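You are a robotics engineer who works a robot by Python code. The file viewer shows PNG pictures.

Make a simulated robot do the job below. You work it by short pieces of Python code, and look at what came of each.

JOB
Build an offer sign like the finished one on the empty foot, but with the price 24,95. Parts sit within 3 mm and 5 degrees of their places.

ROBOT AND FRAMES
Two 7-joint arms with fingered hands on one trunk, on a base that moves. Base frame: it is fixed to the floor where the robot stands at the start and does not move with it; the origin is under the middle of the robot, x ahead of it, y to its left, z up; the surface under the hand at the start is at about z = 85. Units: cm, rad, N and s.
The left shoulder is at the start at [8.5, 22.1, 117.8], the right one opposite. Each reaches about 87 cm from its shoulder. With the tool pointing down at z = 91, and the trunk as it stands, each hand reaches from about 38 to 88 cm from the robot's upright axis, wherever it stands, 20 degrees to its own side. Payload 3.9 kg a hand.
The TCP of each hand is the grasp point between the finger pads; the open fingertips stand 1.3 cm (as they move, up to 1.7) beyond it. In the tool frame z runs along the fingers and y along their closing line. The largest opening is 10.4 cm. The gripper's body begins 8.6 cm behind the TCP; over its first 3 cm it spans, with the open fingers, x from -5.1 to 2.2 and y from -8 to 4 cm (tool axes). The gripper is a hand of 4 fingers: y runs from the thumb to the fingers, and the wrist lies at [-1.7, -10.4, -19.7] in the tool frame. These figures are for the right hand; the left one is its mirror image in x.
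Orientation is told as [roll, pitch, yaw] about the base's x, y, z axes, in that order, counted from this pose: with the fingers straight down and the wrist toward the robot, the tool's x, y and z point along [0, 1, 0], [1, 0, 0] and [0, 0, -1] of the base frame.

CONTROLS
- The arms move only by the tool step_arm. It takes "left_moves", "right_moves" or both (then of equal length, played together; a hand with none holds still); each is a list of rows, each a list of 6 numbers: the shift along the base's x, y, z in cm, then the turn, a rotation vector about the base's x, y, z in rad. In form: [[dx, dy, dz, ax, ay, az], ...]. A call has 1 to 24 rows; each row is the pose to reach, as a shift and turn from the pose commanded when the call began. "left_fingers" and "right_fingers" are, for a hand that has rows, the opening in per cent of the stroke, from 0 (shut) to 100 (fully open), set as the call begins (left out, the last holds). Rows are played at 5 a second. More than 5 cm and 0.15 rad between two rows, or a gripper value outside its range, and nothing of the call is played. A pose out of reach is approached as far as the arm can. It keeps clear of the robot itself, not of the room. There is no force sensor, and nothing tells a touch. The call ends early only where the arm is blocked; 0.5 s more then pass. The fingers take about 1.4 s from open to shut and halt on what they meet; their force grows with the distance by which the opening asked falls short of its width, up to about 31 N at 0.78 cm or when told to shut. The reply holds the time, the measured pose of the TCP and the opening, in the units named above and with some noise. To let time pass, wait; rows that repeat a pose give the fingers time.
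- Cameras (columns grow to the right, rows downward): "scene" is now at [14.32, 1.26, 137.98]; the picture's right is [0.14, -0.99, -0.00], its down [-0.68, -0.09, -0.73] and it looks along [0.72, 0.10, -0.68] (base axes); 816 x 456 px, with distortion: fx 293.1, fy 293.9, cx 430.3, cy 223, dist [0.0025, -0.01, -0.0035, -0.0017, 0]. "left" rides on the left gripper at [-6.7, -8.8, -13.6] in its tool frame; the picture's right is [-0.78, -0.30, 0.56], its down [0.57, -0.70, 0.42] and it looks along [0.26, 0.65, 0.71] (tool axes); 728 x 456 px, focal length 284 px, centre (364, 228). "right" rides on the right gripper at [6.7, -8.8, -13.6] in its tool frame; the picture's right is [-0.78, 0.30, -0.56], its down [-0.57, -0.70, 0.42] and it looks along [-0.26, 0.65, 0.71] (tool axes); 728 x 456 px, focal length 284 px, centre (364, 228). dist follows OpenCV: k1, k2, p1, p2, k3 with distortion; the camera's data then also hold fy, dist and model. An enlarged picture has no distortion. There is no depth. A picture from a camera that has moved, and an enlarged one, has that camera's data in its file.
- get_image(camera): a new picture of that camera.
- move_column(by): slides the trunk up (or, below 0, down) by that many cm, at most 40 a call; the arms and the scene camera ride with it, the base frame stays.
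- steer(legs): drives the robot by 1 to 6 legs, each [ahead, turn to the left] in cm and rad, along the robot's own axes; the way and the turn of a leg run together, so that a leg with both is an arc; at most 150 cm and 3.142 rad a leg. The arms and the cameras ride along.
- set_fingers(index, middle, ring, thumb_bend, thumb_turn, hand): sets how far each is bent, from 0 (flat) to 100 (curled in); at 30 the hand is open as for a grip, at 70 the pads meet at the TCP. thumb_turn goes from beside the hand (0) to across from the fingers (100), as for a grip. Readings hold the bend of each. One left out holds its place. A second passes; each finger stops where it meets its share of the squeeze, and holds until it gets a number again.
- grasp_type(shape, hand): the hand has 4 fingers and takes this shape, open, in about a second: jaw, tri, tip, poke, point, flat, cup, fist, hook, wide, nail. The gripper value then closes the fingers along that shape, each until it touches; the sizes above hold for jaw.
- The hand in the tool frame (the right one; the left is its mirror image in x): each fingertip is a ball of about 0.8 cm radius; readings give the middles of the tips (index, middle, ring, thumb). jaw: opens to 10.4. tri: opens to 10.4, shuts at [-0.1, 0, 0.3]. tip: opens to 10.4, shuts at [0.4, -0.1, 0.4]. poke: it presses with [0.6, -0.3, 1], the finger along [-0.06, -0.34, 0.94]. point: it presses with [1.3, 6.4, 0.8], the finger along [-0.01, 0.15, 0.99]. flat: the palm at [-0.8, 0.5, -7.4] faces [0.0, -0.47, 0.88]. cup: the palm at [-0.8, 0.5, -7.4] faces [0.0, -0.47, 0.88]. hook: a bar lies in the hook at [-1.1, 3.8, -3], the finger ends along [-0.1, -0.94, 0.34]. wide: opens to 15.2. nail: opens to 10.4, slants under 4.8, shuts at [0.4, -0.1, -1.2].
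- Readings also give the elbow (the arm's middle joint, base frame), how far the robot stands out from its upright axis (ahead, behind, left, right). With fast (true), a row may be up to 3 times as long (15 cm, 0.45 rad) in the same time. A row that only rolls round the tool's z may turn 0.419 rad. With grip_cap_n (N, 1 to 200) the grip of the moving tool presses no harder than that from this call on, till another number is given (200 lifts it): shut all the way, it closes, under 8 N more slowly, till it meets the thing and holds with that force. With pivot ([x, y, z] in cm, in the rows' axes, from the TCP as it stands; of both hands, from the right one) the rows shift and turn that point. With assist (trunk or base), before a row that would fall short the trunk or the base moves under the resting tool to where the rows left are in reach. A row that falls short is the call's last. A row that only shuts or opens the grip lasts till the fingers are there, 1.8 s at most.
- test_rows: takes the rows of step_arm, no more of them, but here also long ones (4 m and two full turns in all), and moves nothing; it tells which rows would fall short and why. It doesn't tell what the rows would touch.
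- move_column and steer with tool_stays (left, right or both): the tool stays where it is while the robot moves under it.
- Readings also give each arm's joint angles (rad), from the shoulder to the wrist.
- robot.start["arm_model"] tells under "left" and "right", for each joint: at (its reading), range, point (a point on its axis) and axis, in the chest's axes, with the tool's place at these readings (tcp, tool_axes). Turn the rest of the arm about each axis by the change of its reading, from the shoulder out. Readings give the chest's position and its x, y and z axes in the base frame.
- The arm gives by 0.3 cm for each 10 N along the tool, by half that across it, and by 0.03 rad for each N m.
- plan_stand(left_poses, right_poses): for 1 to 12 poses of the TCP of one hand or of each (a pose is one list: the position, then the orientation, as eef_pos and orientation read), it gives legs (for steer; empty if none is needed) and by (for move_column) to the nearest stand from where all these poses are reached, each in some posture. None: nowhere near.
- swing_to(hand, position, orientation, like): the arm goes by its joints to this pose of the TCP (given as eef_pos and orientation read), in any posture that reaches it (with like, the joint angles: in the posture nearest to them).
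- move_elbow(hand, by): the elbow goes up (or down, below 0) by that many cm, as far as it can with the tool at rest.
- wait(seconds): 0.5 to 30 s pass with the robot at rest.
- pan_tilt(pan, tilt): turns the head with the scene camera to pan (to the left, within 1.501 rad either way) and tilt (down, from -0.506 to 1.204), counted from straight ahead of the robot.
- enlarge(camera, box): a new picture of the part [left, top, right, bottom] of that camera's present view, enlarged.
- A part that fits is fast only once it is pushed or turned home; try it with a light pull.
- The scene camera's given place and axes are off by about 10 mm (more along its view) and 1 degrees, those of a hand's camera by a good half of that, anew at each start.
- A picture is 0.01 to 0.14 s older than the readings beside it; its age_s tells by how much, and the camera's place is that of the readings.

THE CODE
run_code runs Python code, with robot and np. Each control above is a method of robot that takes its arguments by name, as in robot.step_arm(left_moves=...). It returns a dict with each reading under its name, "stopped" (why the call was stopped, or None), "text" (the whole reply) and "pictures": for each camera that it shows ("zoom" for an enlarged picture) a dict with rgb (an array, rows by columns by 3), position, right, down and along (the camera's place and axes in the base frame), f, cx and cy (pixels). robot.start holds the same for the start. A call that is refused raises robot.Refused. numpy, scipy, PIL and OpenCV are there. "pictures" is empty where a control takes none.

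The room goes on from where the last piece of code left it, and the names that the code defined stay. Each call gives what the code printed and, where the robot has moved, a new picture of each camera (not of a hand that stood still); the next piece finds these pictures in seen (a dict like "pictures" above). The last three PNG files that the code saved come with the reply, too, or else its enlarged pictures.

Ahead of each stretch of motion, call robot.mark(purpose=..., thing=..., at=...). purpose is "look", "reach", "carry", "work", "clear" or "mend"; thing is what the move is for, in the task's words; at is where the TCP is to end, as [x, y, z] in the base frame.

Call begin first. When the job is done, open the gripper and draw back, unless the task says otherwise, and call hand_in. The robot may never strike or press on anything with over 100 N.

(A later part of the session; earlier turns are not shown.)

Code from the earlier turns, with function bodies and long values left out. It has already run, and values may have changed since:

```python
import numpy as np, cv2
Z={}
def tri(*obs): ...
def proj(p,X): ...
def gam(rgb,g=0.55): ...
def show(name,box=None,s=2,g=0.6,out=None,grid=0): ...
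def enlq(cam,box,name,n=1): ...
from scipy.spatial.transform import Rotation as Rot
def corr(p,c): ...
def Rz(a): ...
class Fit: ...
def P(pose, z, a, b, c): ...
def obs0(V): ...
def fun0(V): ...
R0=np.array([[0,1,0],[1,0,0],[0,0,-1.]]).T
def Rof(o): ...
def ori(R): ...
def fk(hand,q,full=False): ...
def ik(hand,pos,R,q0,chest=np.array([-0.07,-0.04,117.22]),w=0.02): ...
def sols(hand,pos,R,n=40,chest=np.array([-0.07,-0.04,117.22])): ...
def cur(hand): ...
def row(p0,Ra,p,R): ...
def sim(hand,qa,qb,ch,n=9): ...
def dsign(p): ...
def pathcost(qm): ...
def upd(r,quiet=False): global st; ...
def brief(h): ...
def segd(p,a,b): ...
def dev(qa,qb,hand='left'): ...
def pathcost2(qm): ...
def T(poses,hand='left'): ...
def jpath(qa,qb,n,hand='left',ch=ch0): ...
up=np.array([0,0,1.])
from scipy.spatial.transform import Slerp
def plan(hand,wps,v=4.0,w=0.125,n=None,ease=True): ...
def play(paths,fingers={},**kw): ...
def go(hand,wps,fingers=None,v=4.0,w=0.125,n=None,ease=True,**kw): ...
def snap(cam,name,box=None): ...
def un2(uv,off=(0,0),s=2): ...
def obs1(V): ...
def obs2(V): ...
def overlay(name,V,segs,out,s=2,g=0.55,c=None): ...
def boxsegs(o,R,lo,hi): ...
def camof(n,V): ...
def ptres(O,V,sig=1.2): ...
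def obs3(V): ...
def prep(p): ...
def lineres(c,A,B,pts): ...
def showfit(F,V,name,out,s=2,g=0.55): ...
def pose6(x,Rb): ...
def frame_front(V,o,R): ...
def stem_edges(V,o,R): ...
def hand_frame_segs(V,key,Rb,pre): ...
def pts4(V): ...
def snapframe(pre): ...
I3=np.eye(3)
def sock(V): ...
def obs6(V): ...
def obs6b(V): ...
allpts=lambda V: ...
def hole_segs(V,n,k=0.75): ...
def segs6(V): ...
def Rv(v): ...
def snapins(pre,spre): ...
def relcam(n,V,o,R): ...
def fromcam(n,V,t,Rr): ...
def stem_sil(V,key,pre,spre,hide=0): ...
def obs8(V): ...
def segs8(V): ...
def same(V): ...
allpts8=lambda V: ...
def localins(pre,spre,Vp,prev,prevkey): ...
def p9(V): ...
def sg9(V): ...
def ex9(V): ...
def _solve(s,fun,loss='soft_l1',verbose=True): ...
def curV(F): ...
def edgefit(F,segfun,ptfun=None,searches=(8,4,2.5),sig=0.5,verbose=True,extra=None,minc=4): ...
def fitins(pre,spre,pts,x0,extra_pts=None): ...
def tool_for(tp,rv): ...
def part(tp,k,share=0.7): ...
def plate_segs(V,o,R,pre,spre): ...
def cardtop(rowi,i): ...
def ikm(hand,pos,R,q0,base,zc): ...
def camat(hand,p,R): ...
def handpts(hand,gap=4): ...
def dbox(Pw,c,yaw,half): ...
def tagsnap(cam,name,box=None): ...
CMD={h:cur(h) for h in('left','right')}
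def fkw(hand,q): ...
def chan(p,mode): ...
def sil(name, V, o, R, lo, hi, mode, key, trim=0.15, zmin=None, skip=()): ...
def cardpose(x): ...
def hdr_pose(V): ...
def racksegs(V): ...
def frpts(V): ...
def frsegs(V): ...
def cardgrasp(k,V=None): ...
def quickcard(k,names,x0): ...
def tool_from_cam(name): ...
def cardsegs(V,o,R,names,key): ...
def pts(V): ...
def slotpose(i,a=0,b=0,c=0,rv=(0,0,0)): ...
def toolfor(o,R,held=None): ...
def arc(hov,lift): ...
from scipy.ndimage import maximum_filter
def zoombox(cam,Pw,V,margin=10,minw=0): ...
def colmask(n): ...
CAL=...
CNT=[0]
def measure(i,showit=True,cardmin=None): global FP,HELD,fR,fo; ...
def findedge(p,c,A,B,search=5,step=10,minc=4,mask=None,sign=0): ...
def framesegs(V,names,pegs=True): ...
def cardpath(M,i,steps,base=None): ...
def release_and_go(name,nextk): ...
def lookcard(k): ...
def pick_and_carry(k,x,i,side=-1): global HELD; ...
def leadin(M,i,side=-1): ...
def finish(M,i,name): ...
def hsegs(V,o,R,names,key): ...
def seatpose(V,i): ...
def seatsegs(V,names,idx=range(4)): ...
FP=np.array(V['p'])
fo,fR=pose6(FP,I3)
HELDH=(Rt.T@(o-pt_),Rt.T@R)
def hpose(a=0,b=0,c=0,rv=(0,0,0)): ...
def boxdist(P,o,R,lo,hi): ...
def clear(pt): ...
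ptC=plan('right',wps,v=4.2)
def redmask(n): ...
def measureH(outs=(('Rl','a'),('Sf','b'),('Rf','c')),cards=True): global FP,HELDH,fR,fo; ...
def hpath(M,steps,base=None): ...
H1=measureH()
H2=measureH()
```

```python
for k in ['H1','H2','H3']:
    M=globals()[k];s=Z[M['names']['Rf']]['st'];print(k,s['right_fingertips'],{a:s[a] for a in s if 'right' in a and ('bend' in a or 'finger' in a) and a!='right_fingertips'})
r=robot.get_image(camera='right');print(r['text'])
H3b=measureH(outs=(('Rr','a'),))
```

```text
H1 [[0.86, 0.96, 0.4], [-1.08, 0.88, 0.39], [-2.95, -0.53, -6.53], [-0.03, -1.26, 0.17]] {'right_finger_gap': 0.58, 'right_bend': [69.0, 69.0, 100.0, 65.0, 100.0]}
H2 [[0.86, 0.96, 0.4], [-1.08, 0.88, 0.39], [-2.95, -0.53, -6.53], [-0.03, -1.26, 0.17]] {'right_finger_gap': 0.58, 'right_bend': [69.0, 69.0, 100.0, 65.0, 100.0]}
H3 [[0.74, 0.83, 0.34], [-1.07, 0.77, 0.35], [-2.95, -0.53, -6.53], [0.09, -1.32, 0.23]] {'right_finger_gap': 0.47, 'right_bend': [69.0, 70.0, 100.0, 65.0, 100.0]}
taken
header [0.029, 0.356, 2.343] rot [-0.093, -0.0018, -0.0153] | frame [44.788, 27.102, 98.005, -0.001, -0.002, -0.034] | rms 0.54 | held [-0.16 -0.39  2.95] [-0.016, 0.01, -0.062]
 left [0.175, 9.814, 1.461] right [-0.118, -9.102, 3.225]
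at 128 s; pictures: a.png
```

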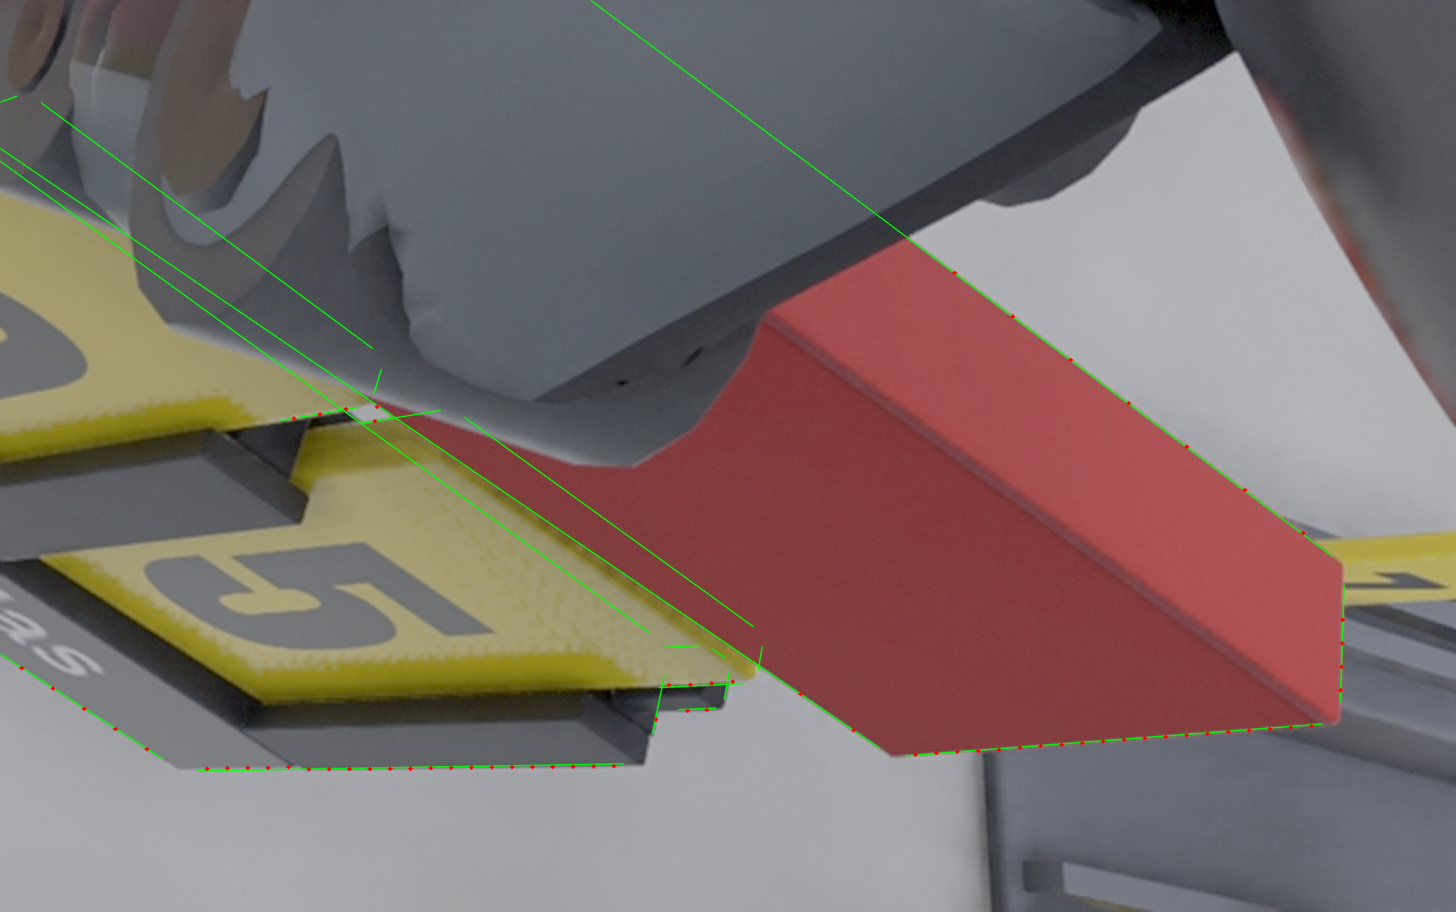

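```python
play({'right':hpath(H3b,[(0.01,0.22,2.36,-0.092,0,-0.002),(0.01,0.08,2.22,-0.082,0,-0.002),(0.01,0.02,2.0,-0.062,0,-0.002)])})
H4=measureH(outs=(('Rf','a'),('Sf','b')))
```

```text
right err [-0.09 -0.08  0.04] [-0.002, 0.002, -0.003]
right [45.19, 27.71, 110.19] [-0.049, -0.006, 0.023] gap 0.46 q [1.943, 0.365, -1.482, 1.71, 1.326, -1.607, 1.948] elbow [38.82, -7.94, 133.5] chest [0.1, -0.06, 121.02] t 128.8
header [-0.016, 0.022, 1.902] rot [-0.0661, 0.0028, -0.0069] | frame [44.762, 27.099, 98.02, -0.001, -0.002, -0.035] | rms 0.52 | held [-0.16 -0.4   2.94] [-0.016, 0.011, -0.063]
 left [0.049, 9.501, 1.275] right [-0.08, -9.457, 2.529]
at 129 s; pictures: scene, right, a.png, b.png
```

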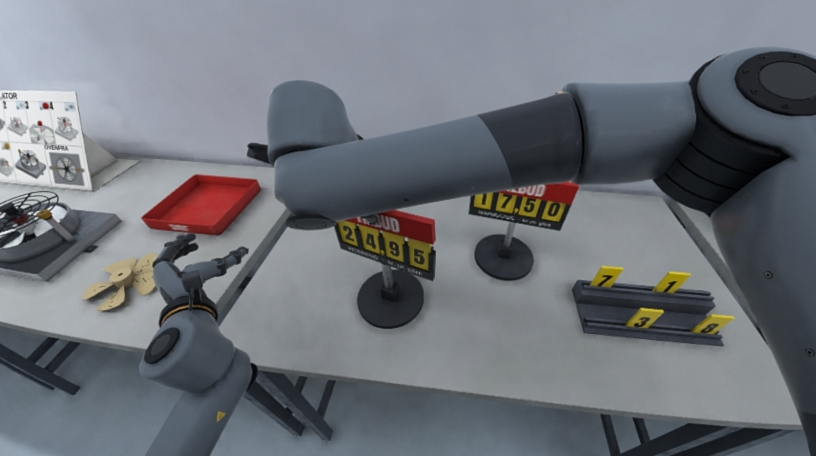

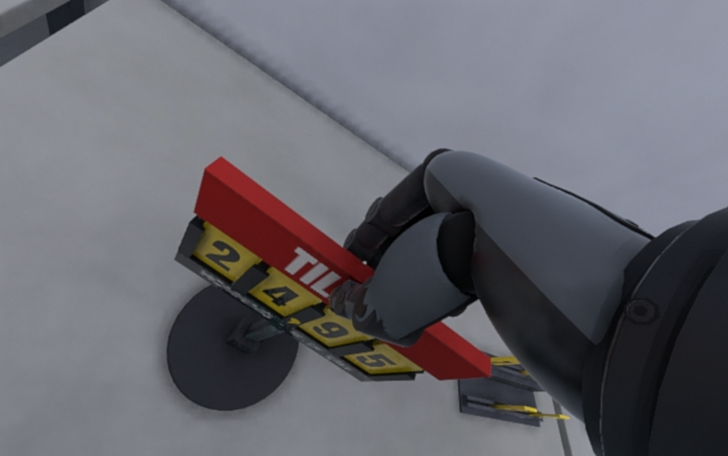

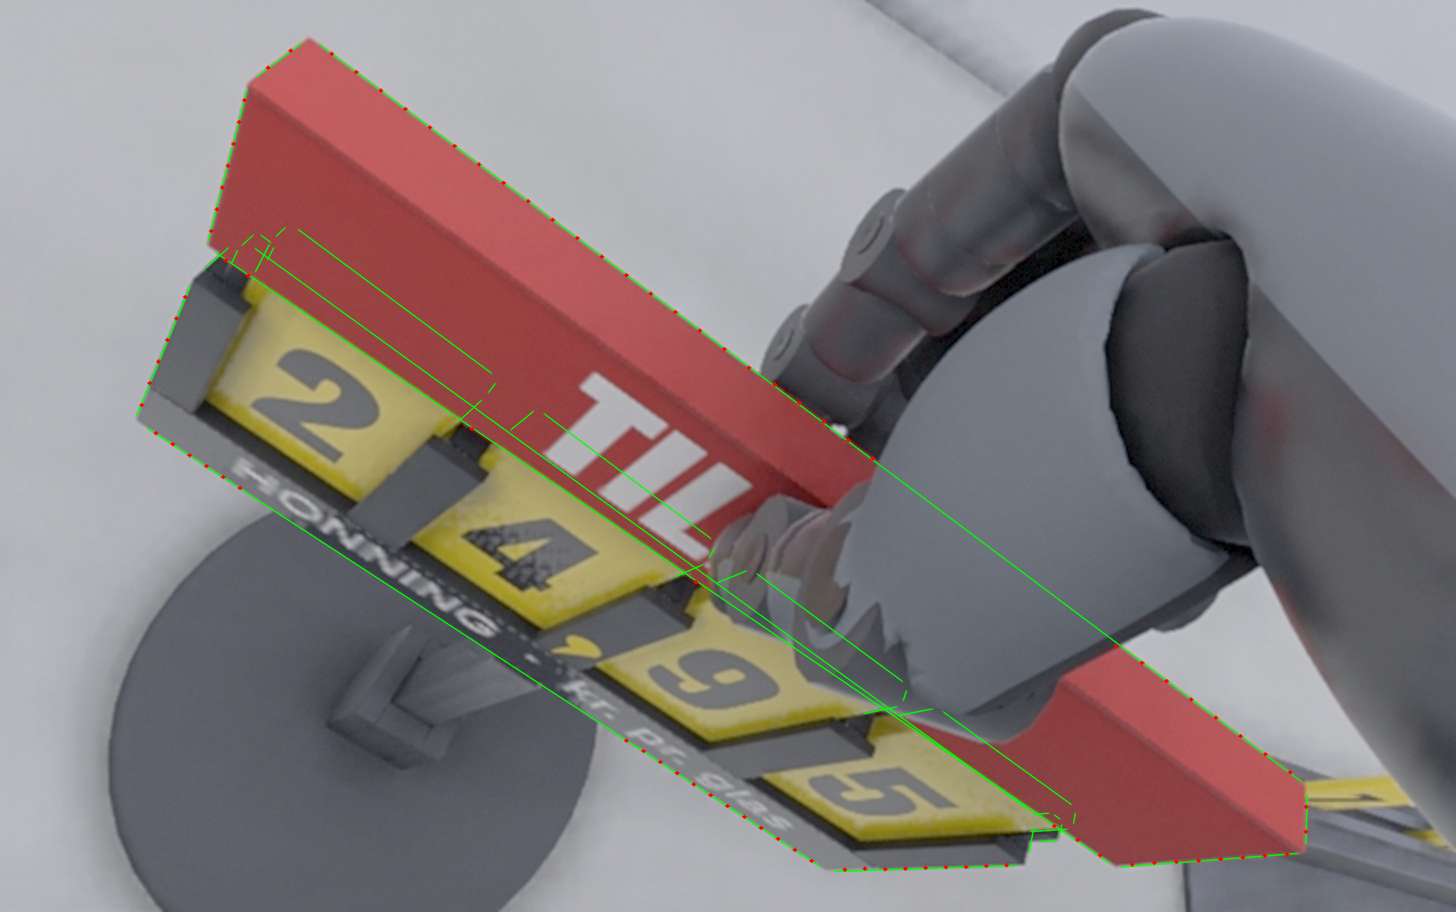

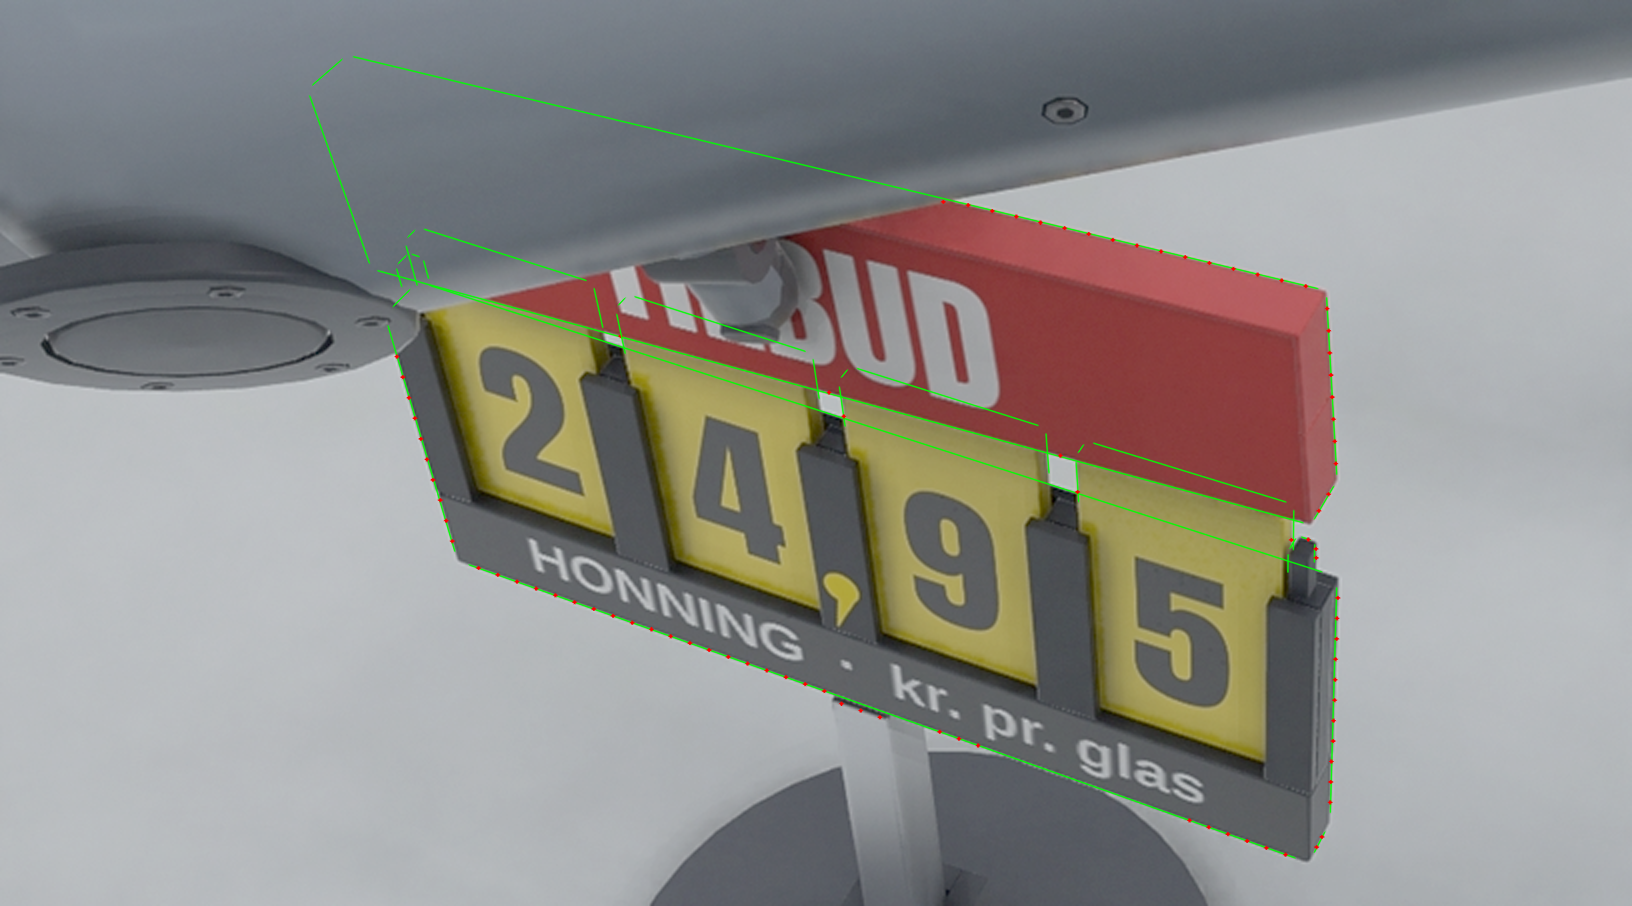

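```python
play({'right':hpath(H4,[(0.0,0.1,1.7,-0.064,0,-0.002),(0.0,0.11,1.4,-0.06,0,-0.002),(0.0,0.1,1.12,-0.054,0,-0.002)])})
H5=measureH(outs=(('Rf','a'),('Sf','b')))
```

```text
right err [-0.01 -0.04 -0.03] [-0.006, 0.003, -0.002]
right [45.27, 27.79, 109.35] [-0.042, -0.009, 0.028] gap 0.46 q [1.929, 0.367, -1.492, 1.723, 1.307, -1.592, 1.96] elbow [39.27, -8.19, 133.37] chest [0.1, -0.04, 121.02] t 129.7
header [0.051, 0.137, 1.17] rot [-0.0588, 0.0059, -0.0015] | frame [44.781, 27.119, 97.981, 0.001, -0.004, -0.034] | rms 0.54 | held [-0.16 -0.41  2.94] [-0.015, 0.013, -0.064]
 left [0.064, 9.62, 0.611] right [0.039, -9.347, 1.728]
at 130 s; pictures: scene, right, a.png, b.png
```

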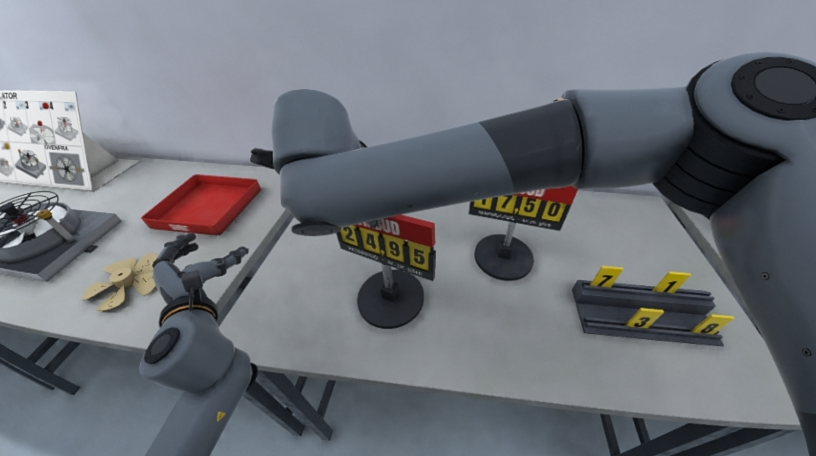

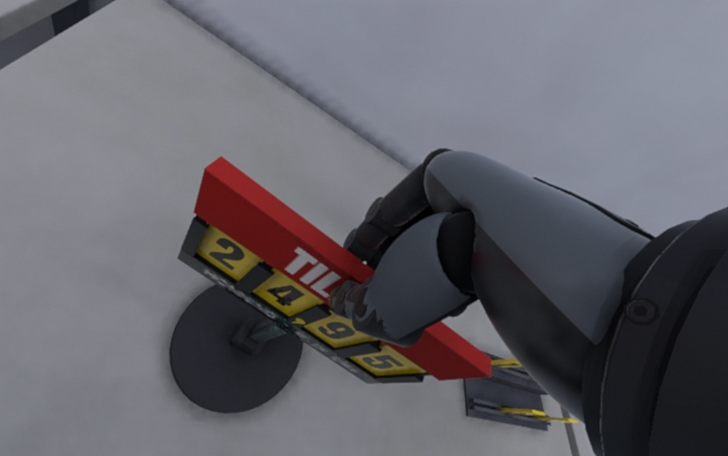

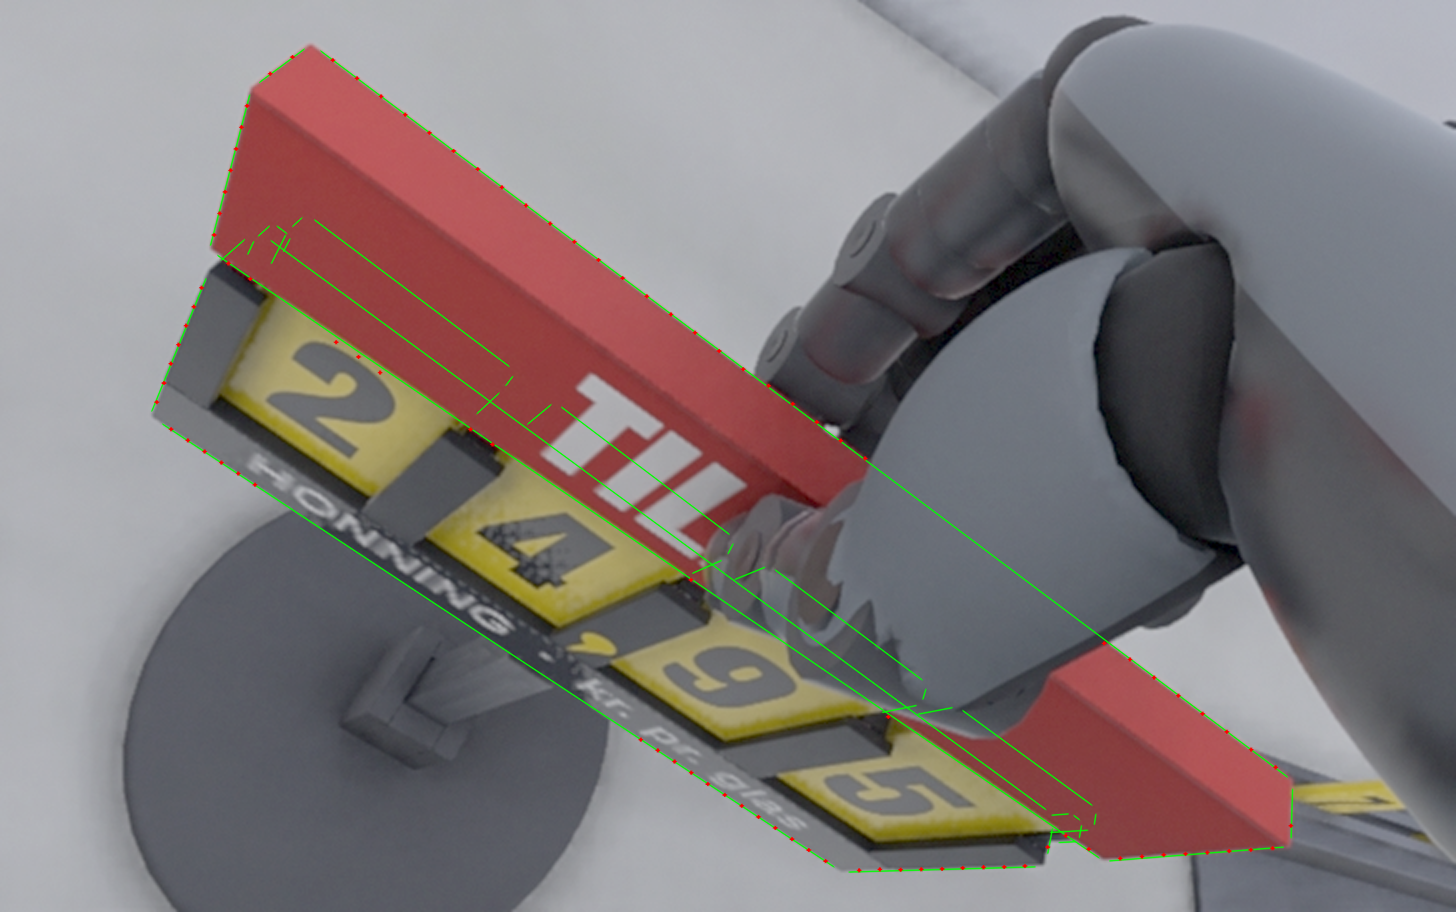

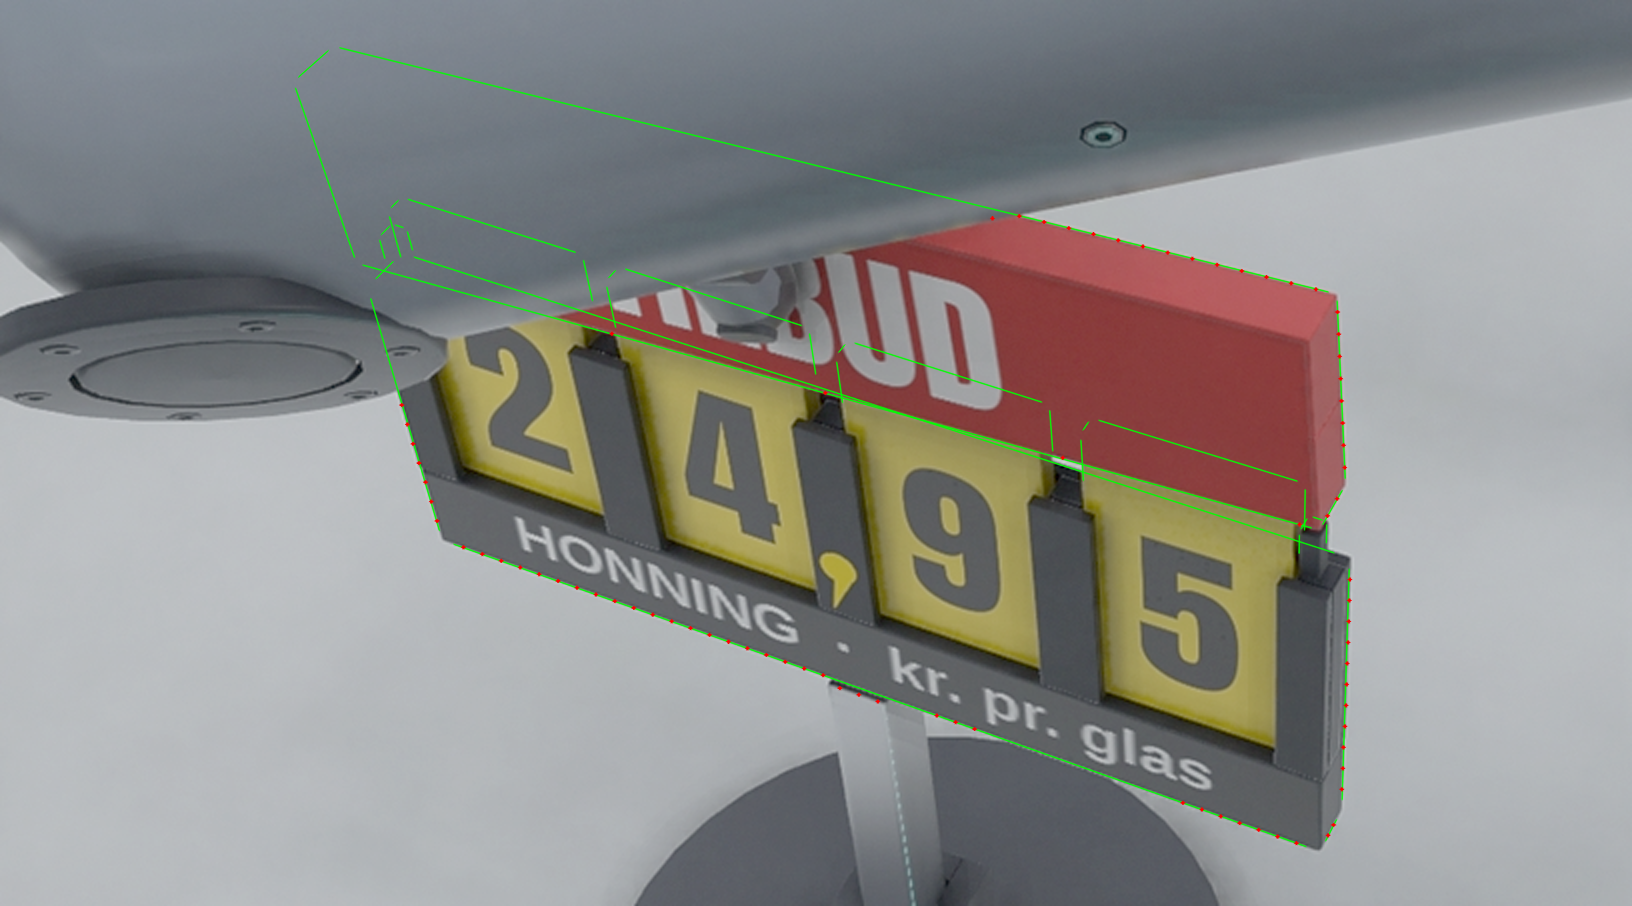

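```python
play({'right':hpath(H5,[(0.02,-0.06,1.06,-0.048,0.003,-0.001),(0.02,-0.1,0.8,-0.027,0,0),(0.02,-0.07,0.48,-0.004,0,0)])})
H6=measureH(outs=(('Rf','a'),('Sf','b')),cards=False)
```

```text
right err [ 0.01 -0.07  0.11] [-0.001, -0.001, -0.003]
right [45.24, 27.4, 108.83] [0.018, -0.022, 0.028] gap 0.46 q [1.902, 0.412, -1.501, 1.796, 1.253, -1.555, 2.023] elbow [40.0, -9.34, 132.9] chest [0.09, -0.03, 121.02] t 130.8
header [0.051, -0.061, 0.492] rot [-0.0003, 0.002, -0.0016] | frame [44.818, 27.116, 97.94, 0.002, -0.006, -0.034] | rms 0.47 | held [-0.16 -0.41  2.95] [-0.015, 0.015, -0.064]
 left [0.066, 9.439, 0.489] right [0.035, -9.561, 0.495]
at 131 s; pictures: scene, right, a.png, b.png
```

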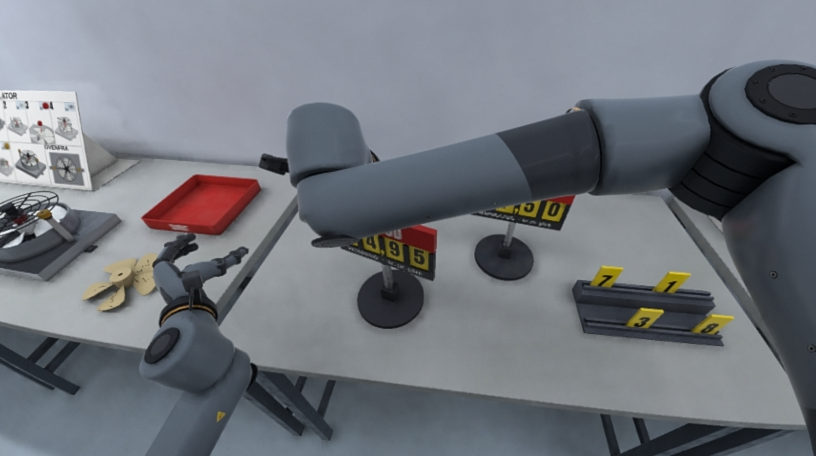

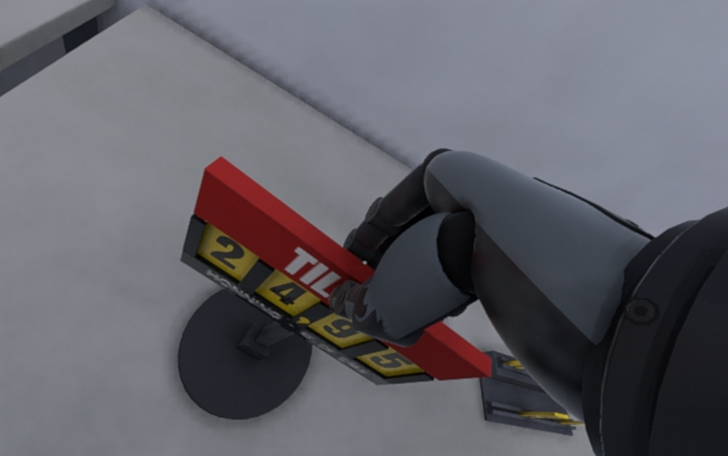

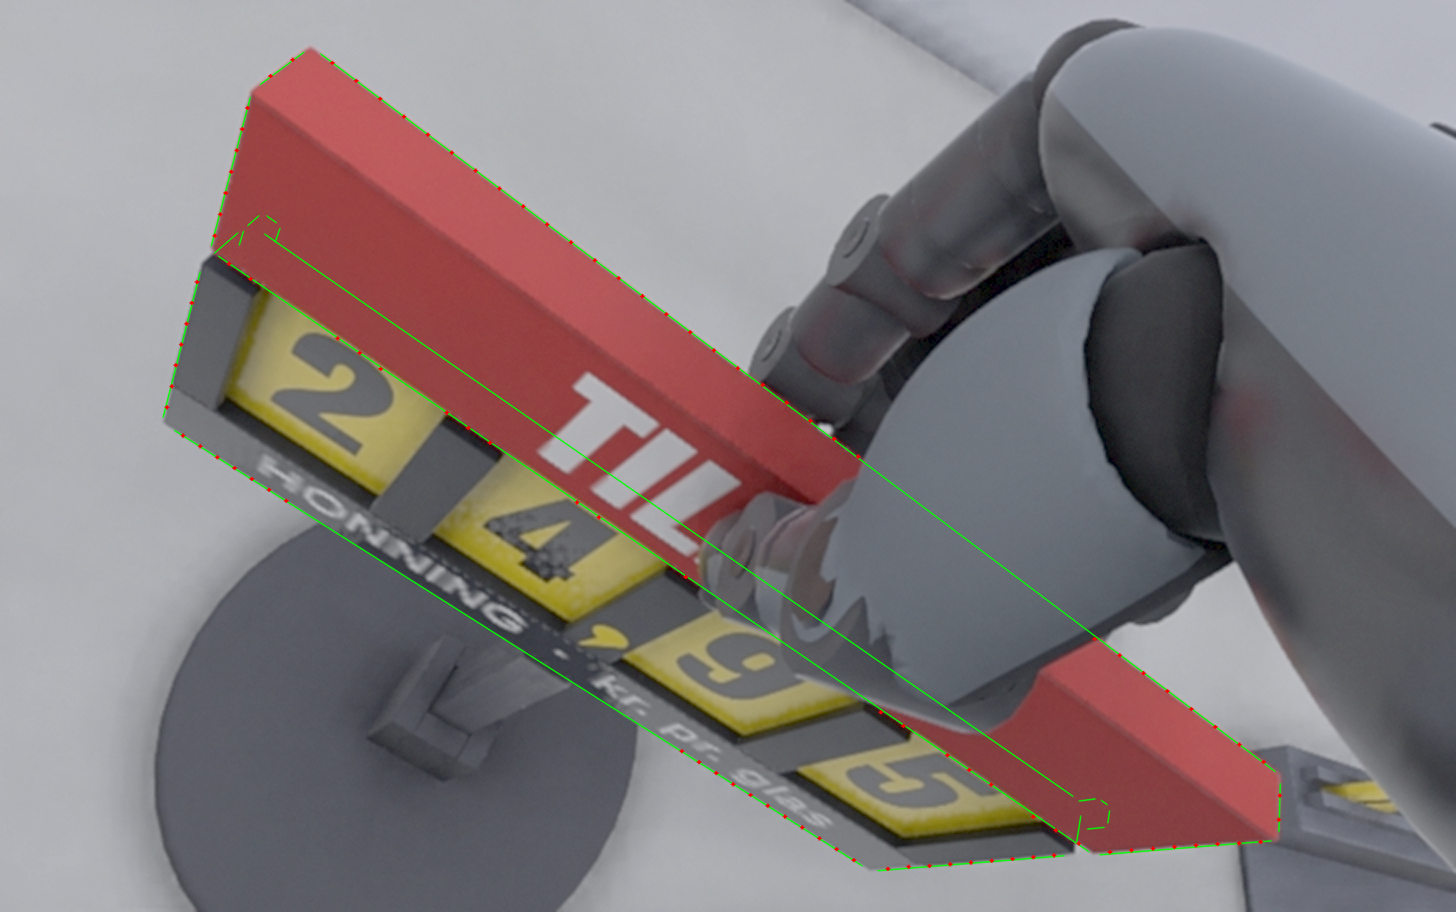

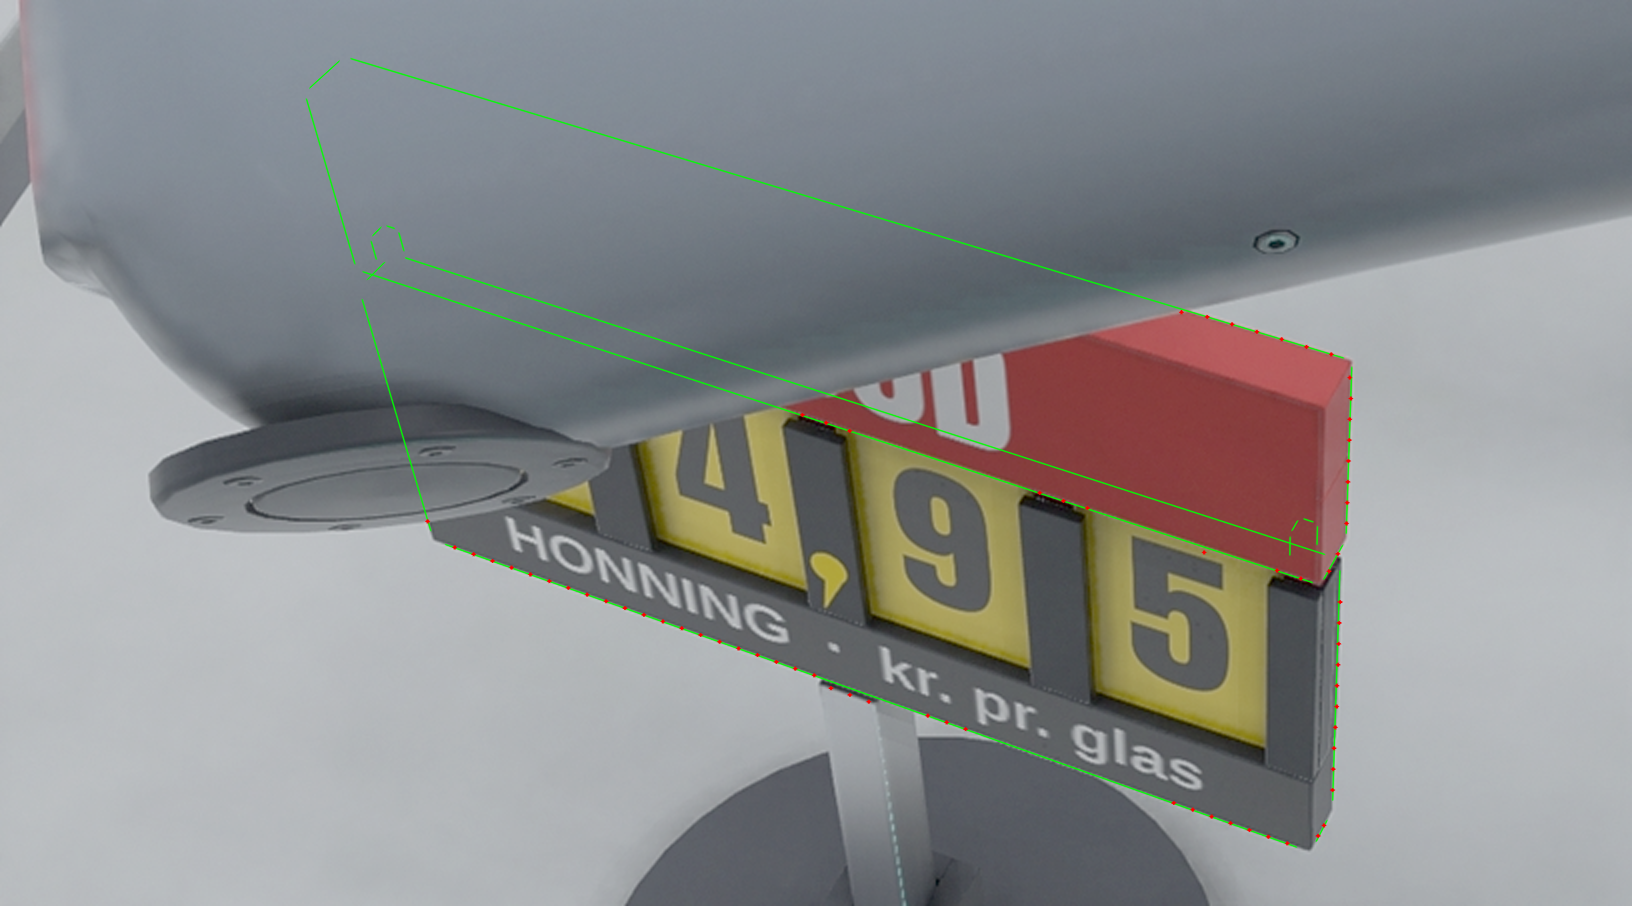

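```python
play({'right':hpath(H6,[(0.02,-0.02,0.1,0,0,0),(0.02,0.0,-0.3,0,0,0)])})
H7=measureH(outs=(('Rf','a'),('Sf','b')),cards=False)
```

```text
right err [-0.01  0.09  0.31] [-0.001, 0.0, -0.005]
right [45.19, 27.63, 108.24] [0.018, -0.023, 0.028] gap 0.52 q [1.895, 0.403, -1.506, 1.792, 1.243, -1.552, 2.028] elbow [39.89, -9.08, 132.77] chest [-0.01, -0.2, 121.04] t 131.6
header [0.025, -0.009, 0.083] rot [-0.0009, 0.0071, 0.0097] | frame [44.853, 27.158, 97.889, 0.002, -0.008, -0.032] | rms 0.41 | held [-0.18 -0.42  2.93] [-0.019, 0.018, -0.05]
 left [-0.068, 9.491, 0.075] right [0.117, -9.508, 0.091]
at 132 s; pictures: scene, right, a.png, b.png
```

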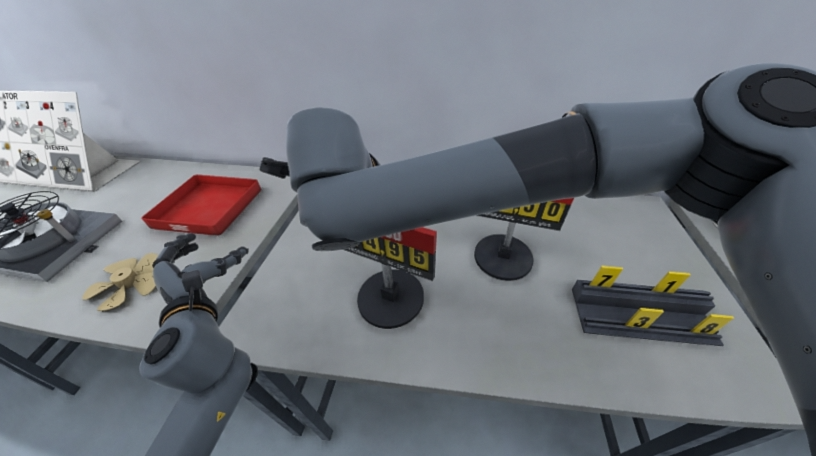

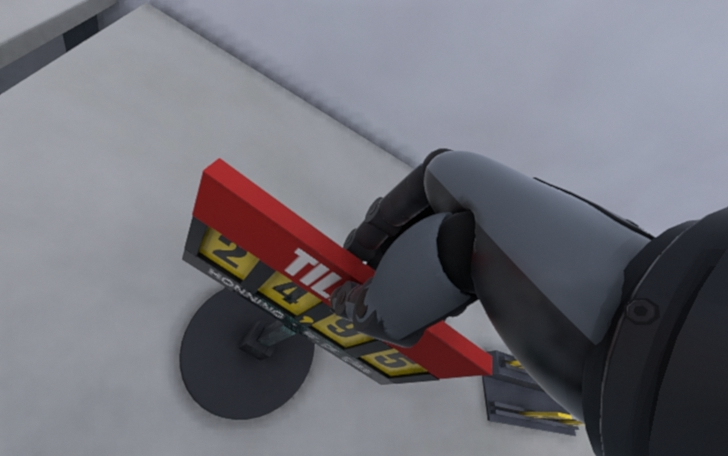

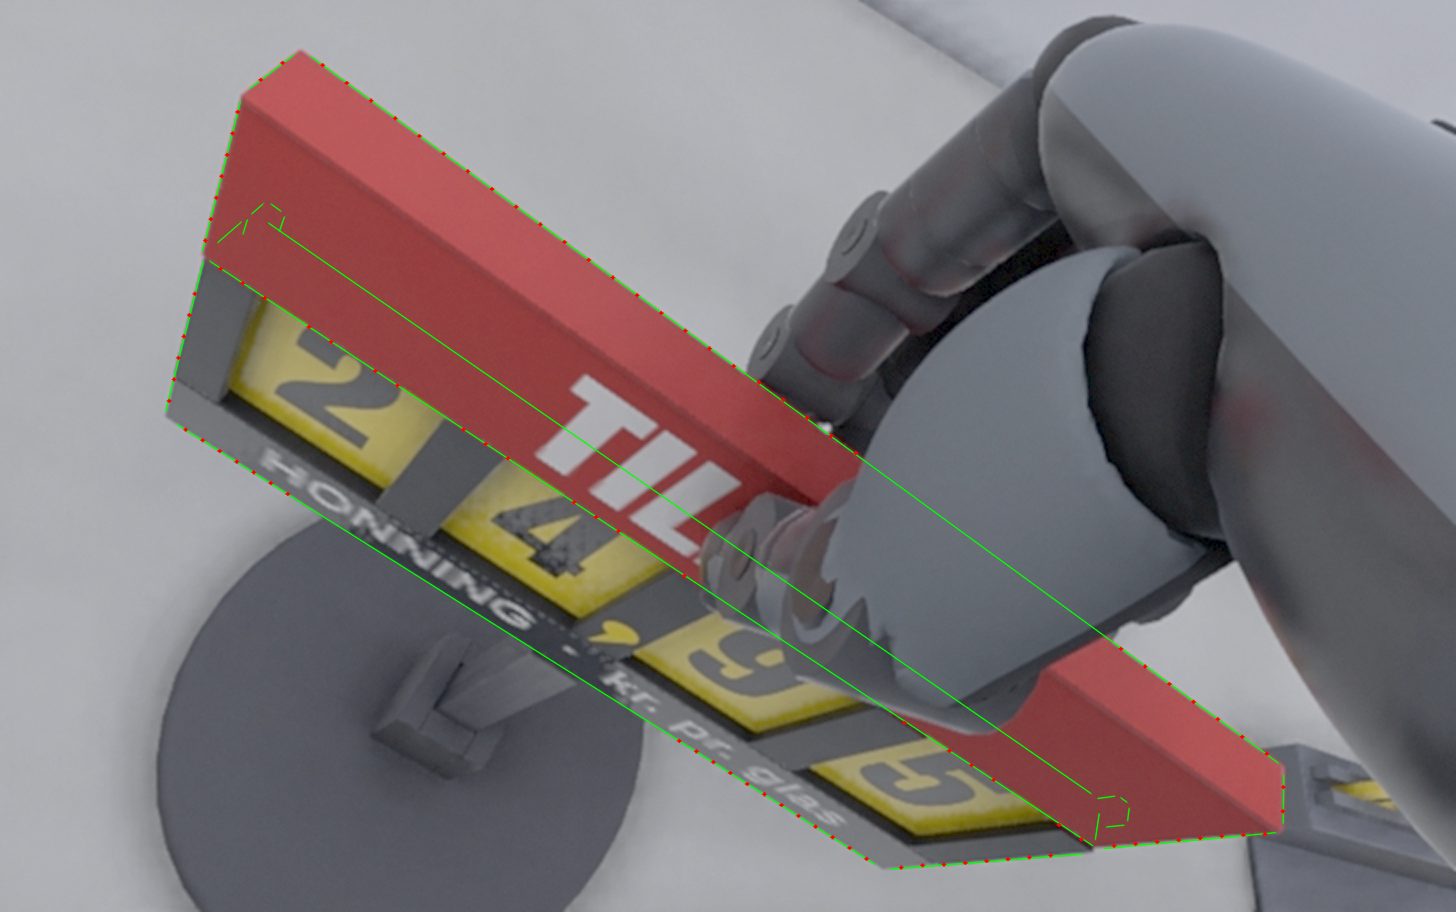

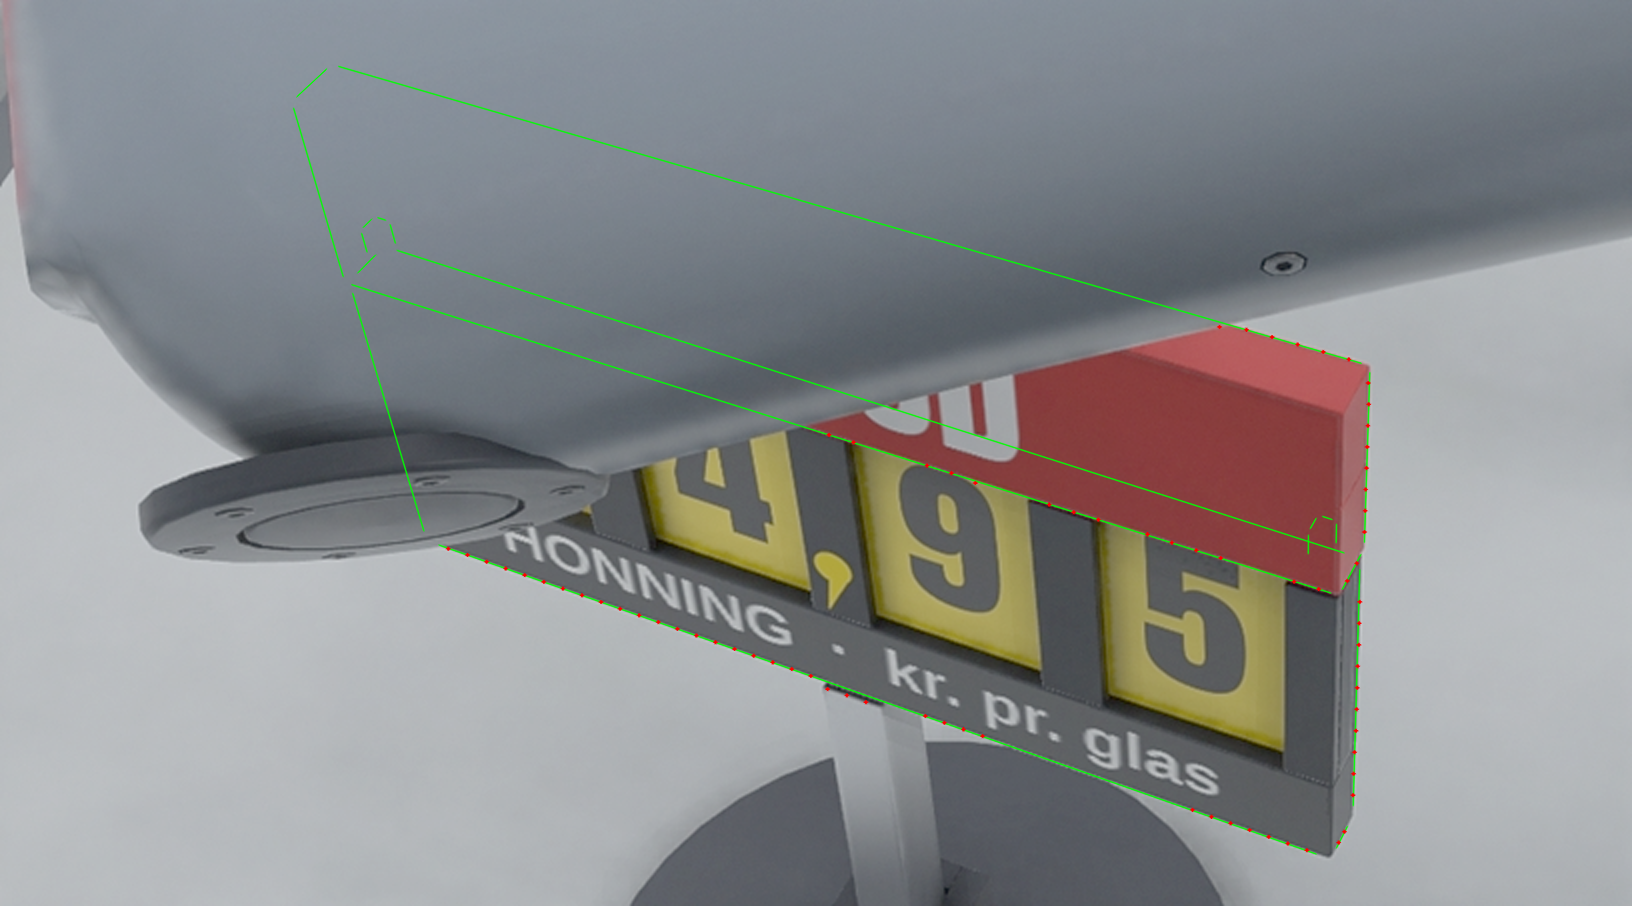

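```python
pc,Rc=CMD['right'];p1=pc+0.3*up
endp=np.array([54.,-4,115.]);Re=Rof([0,0,0.2])
robot.mark(purpose='clear',thing='TILBUD header',at=[float(a) for a in endp])
play({'right':[(p1,Rc),(p1+0.05*up,Rc),(p1+0.4*up,Rc),(p1+2.2*up,Rc),(p1+4.6*up,Rc)]},{'right':36})
Pw=[fo+fR@[a,b*10.3,c] for a in(-.6,.6) for b in(-1,1) for c in(0,11.9)]
p=snap('right','FR',zoombox('right',Pw,CAL,10));p['stop']='sFR';show('FR',None,2,.55,'c')
pc,Rc=CMD['right'];sl=Slerp([0,1],Rot.from_matrix([Rc,Re]))
pt=plan('right',[(np.array([46.5,23,115.5]),sl(0.15).as_matrix()),(np.array([51,8,116.]),sl(0.6).as_matrix()),(endp,Re)],v=4.3)
rr=robot.test_rows(right_moves=[row(*CMD['right'],p,R) for p,R in pt]);print(len(pt),rr['text'])
if 'every row' in rr['text']:
    play({'right':pt},{'right':100})
    p=snap('scene','F1',[300,180,470,335]);p['stop']='sF1';show('F1',None,2,.65,'a')
    p=snap('scene','F2',zoombox('scene',Pw,CAL,5));p['stop']='sF1';show('F2',None,2,.6,'b')
```

```text
right err [-0.03 -0.1   0.05] [-0.001, 0.001, -0.005]
right [45.17, 27.44, 112.88] [0.018, -0.022, 0.028] gap 3.79 q [1.953, 0.433, -1.442, 1.77, 1.318, -1.593, 1.967] elbow [39.45, -9.6, 134.88] chest [0.01, 0.1, 121.09] t 133.1
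9 every row is in reach
right fingertips at the last pose, as now bent (base frame): [[56.3, -2.6, 114.6], [56.8, -4.5, 114.6], [53.9, -7.1, 120.4], [51.2, -4.6, 114.7]]
right err [-0.04 -0.14  0.12] [-0.001, 0.005, 0.0]
right [53.96, -4.14, 115.12] [0.0, 0.005, 0.2] gap 9.52 q [1.689, 1.574, -1.365, 2.402, 1.328, -1.286, 1.33] elbow [30.88, -40.3, 133.07] chest [-0.02, 0.05, 121.06] t 135.4
at 138 s; pictures: scene, right, c.png, a.png, b.png
```

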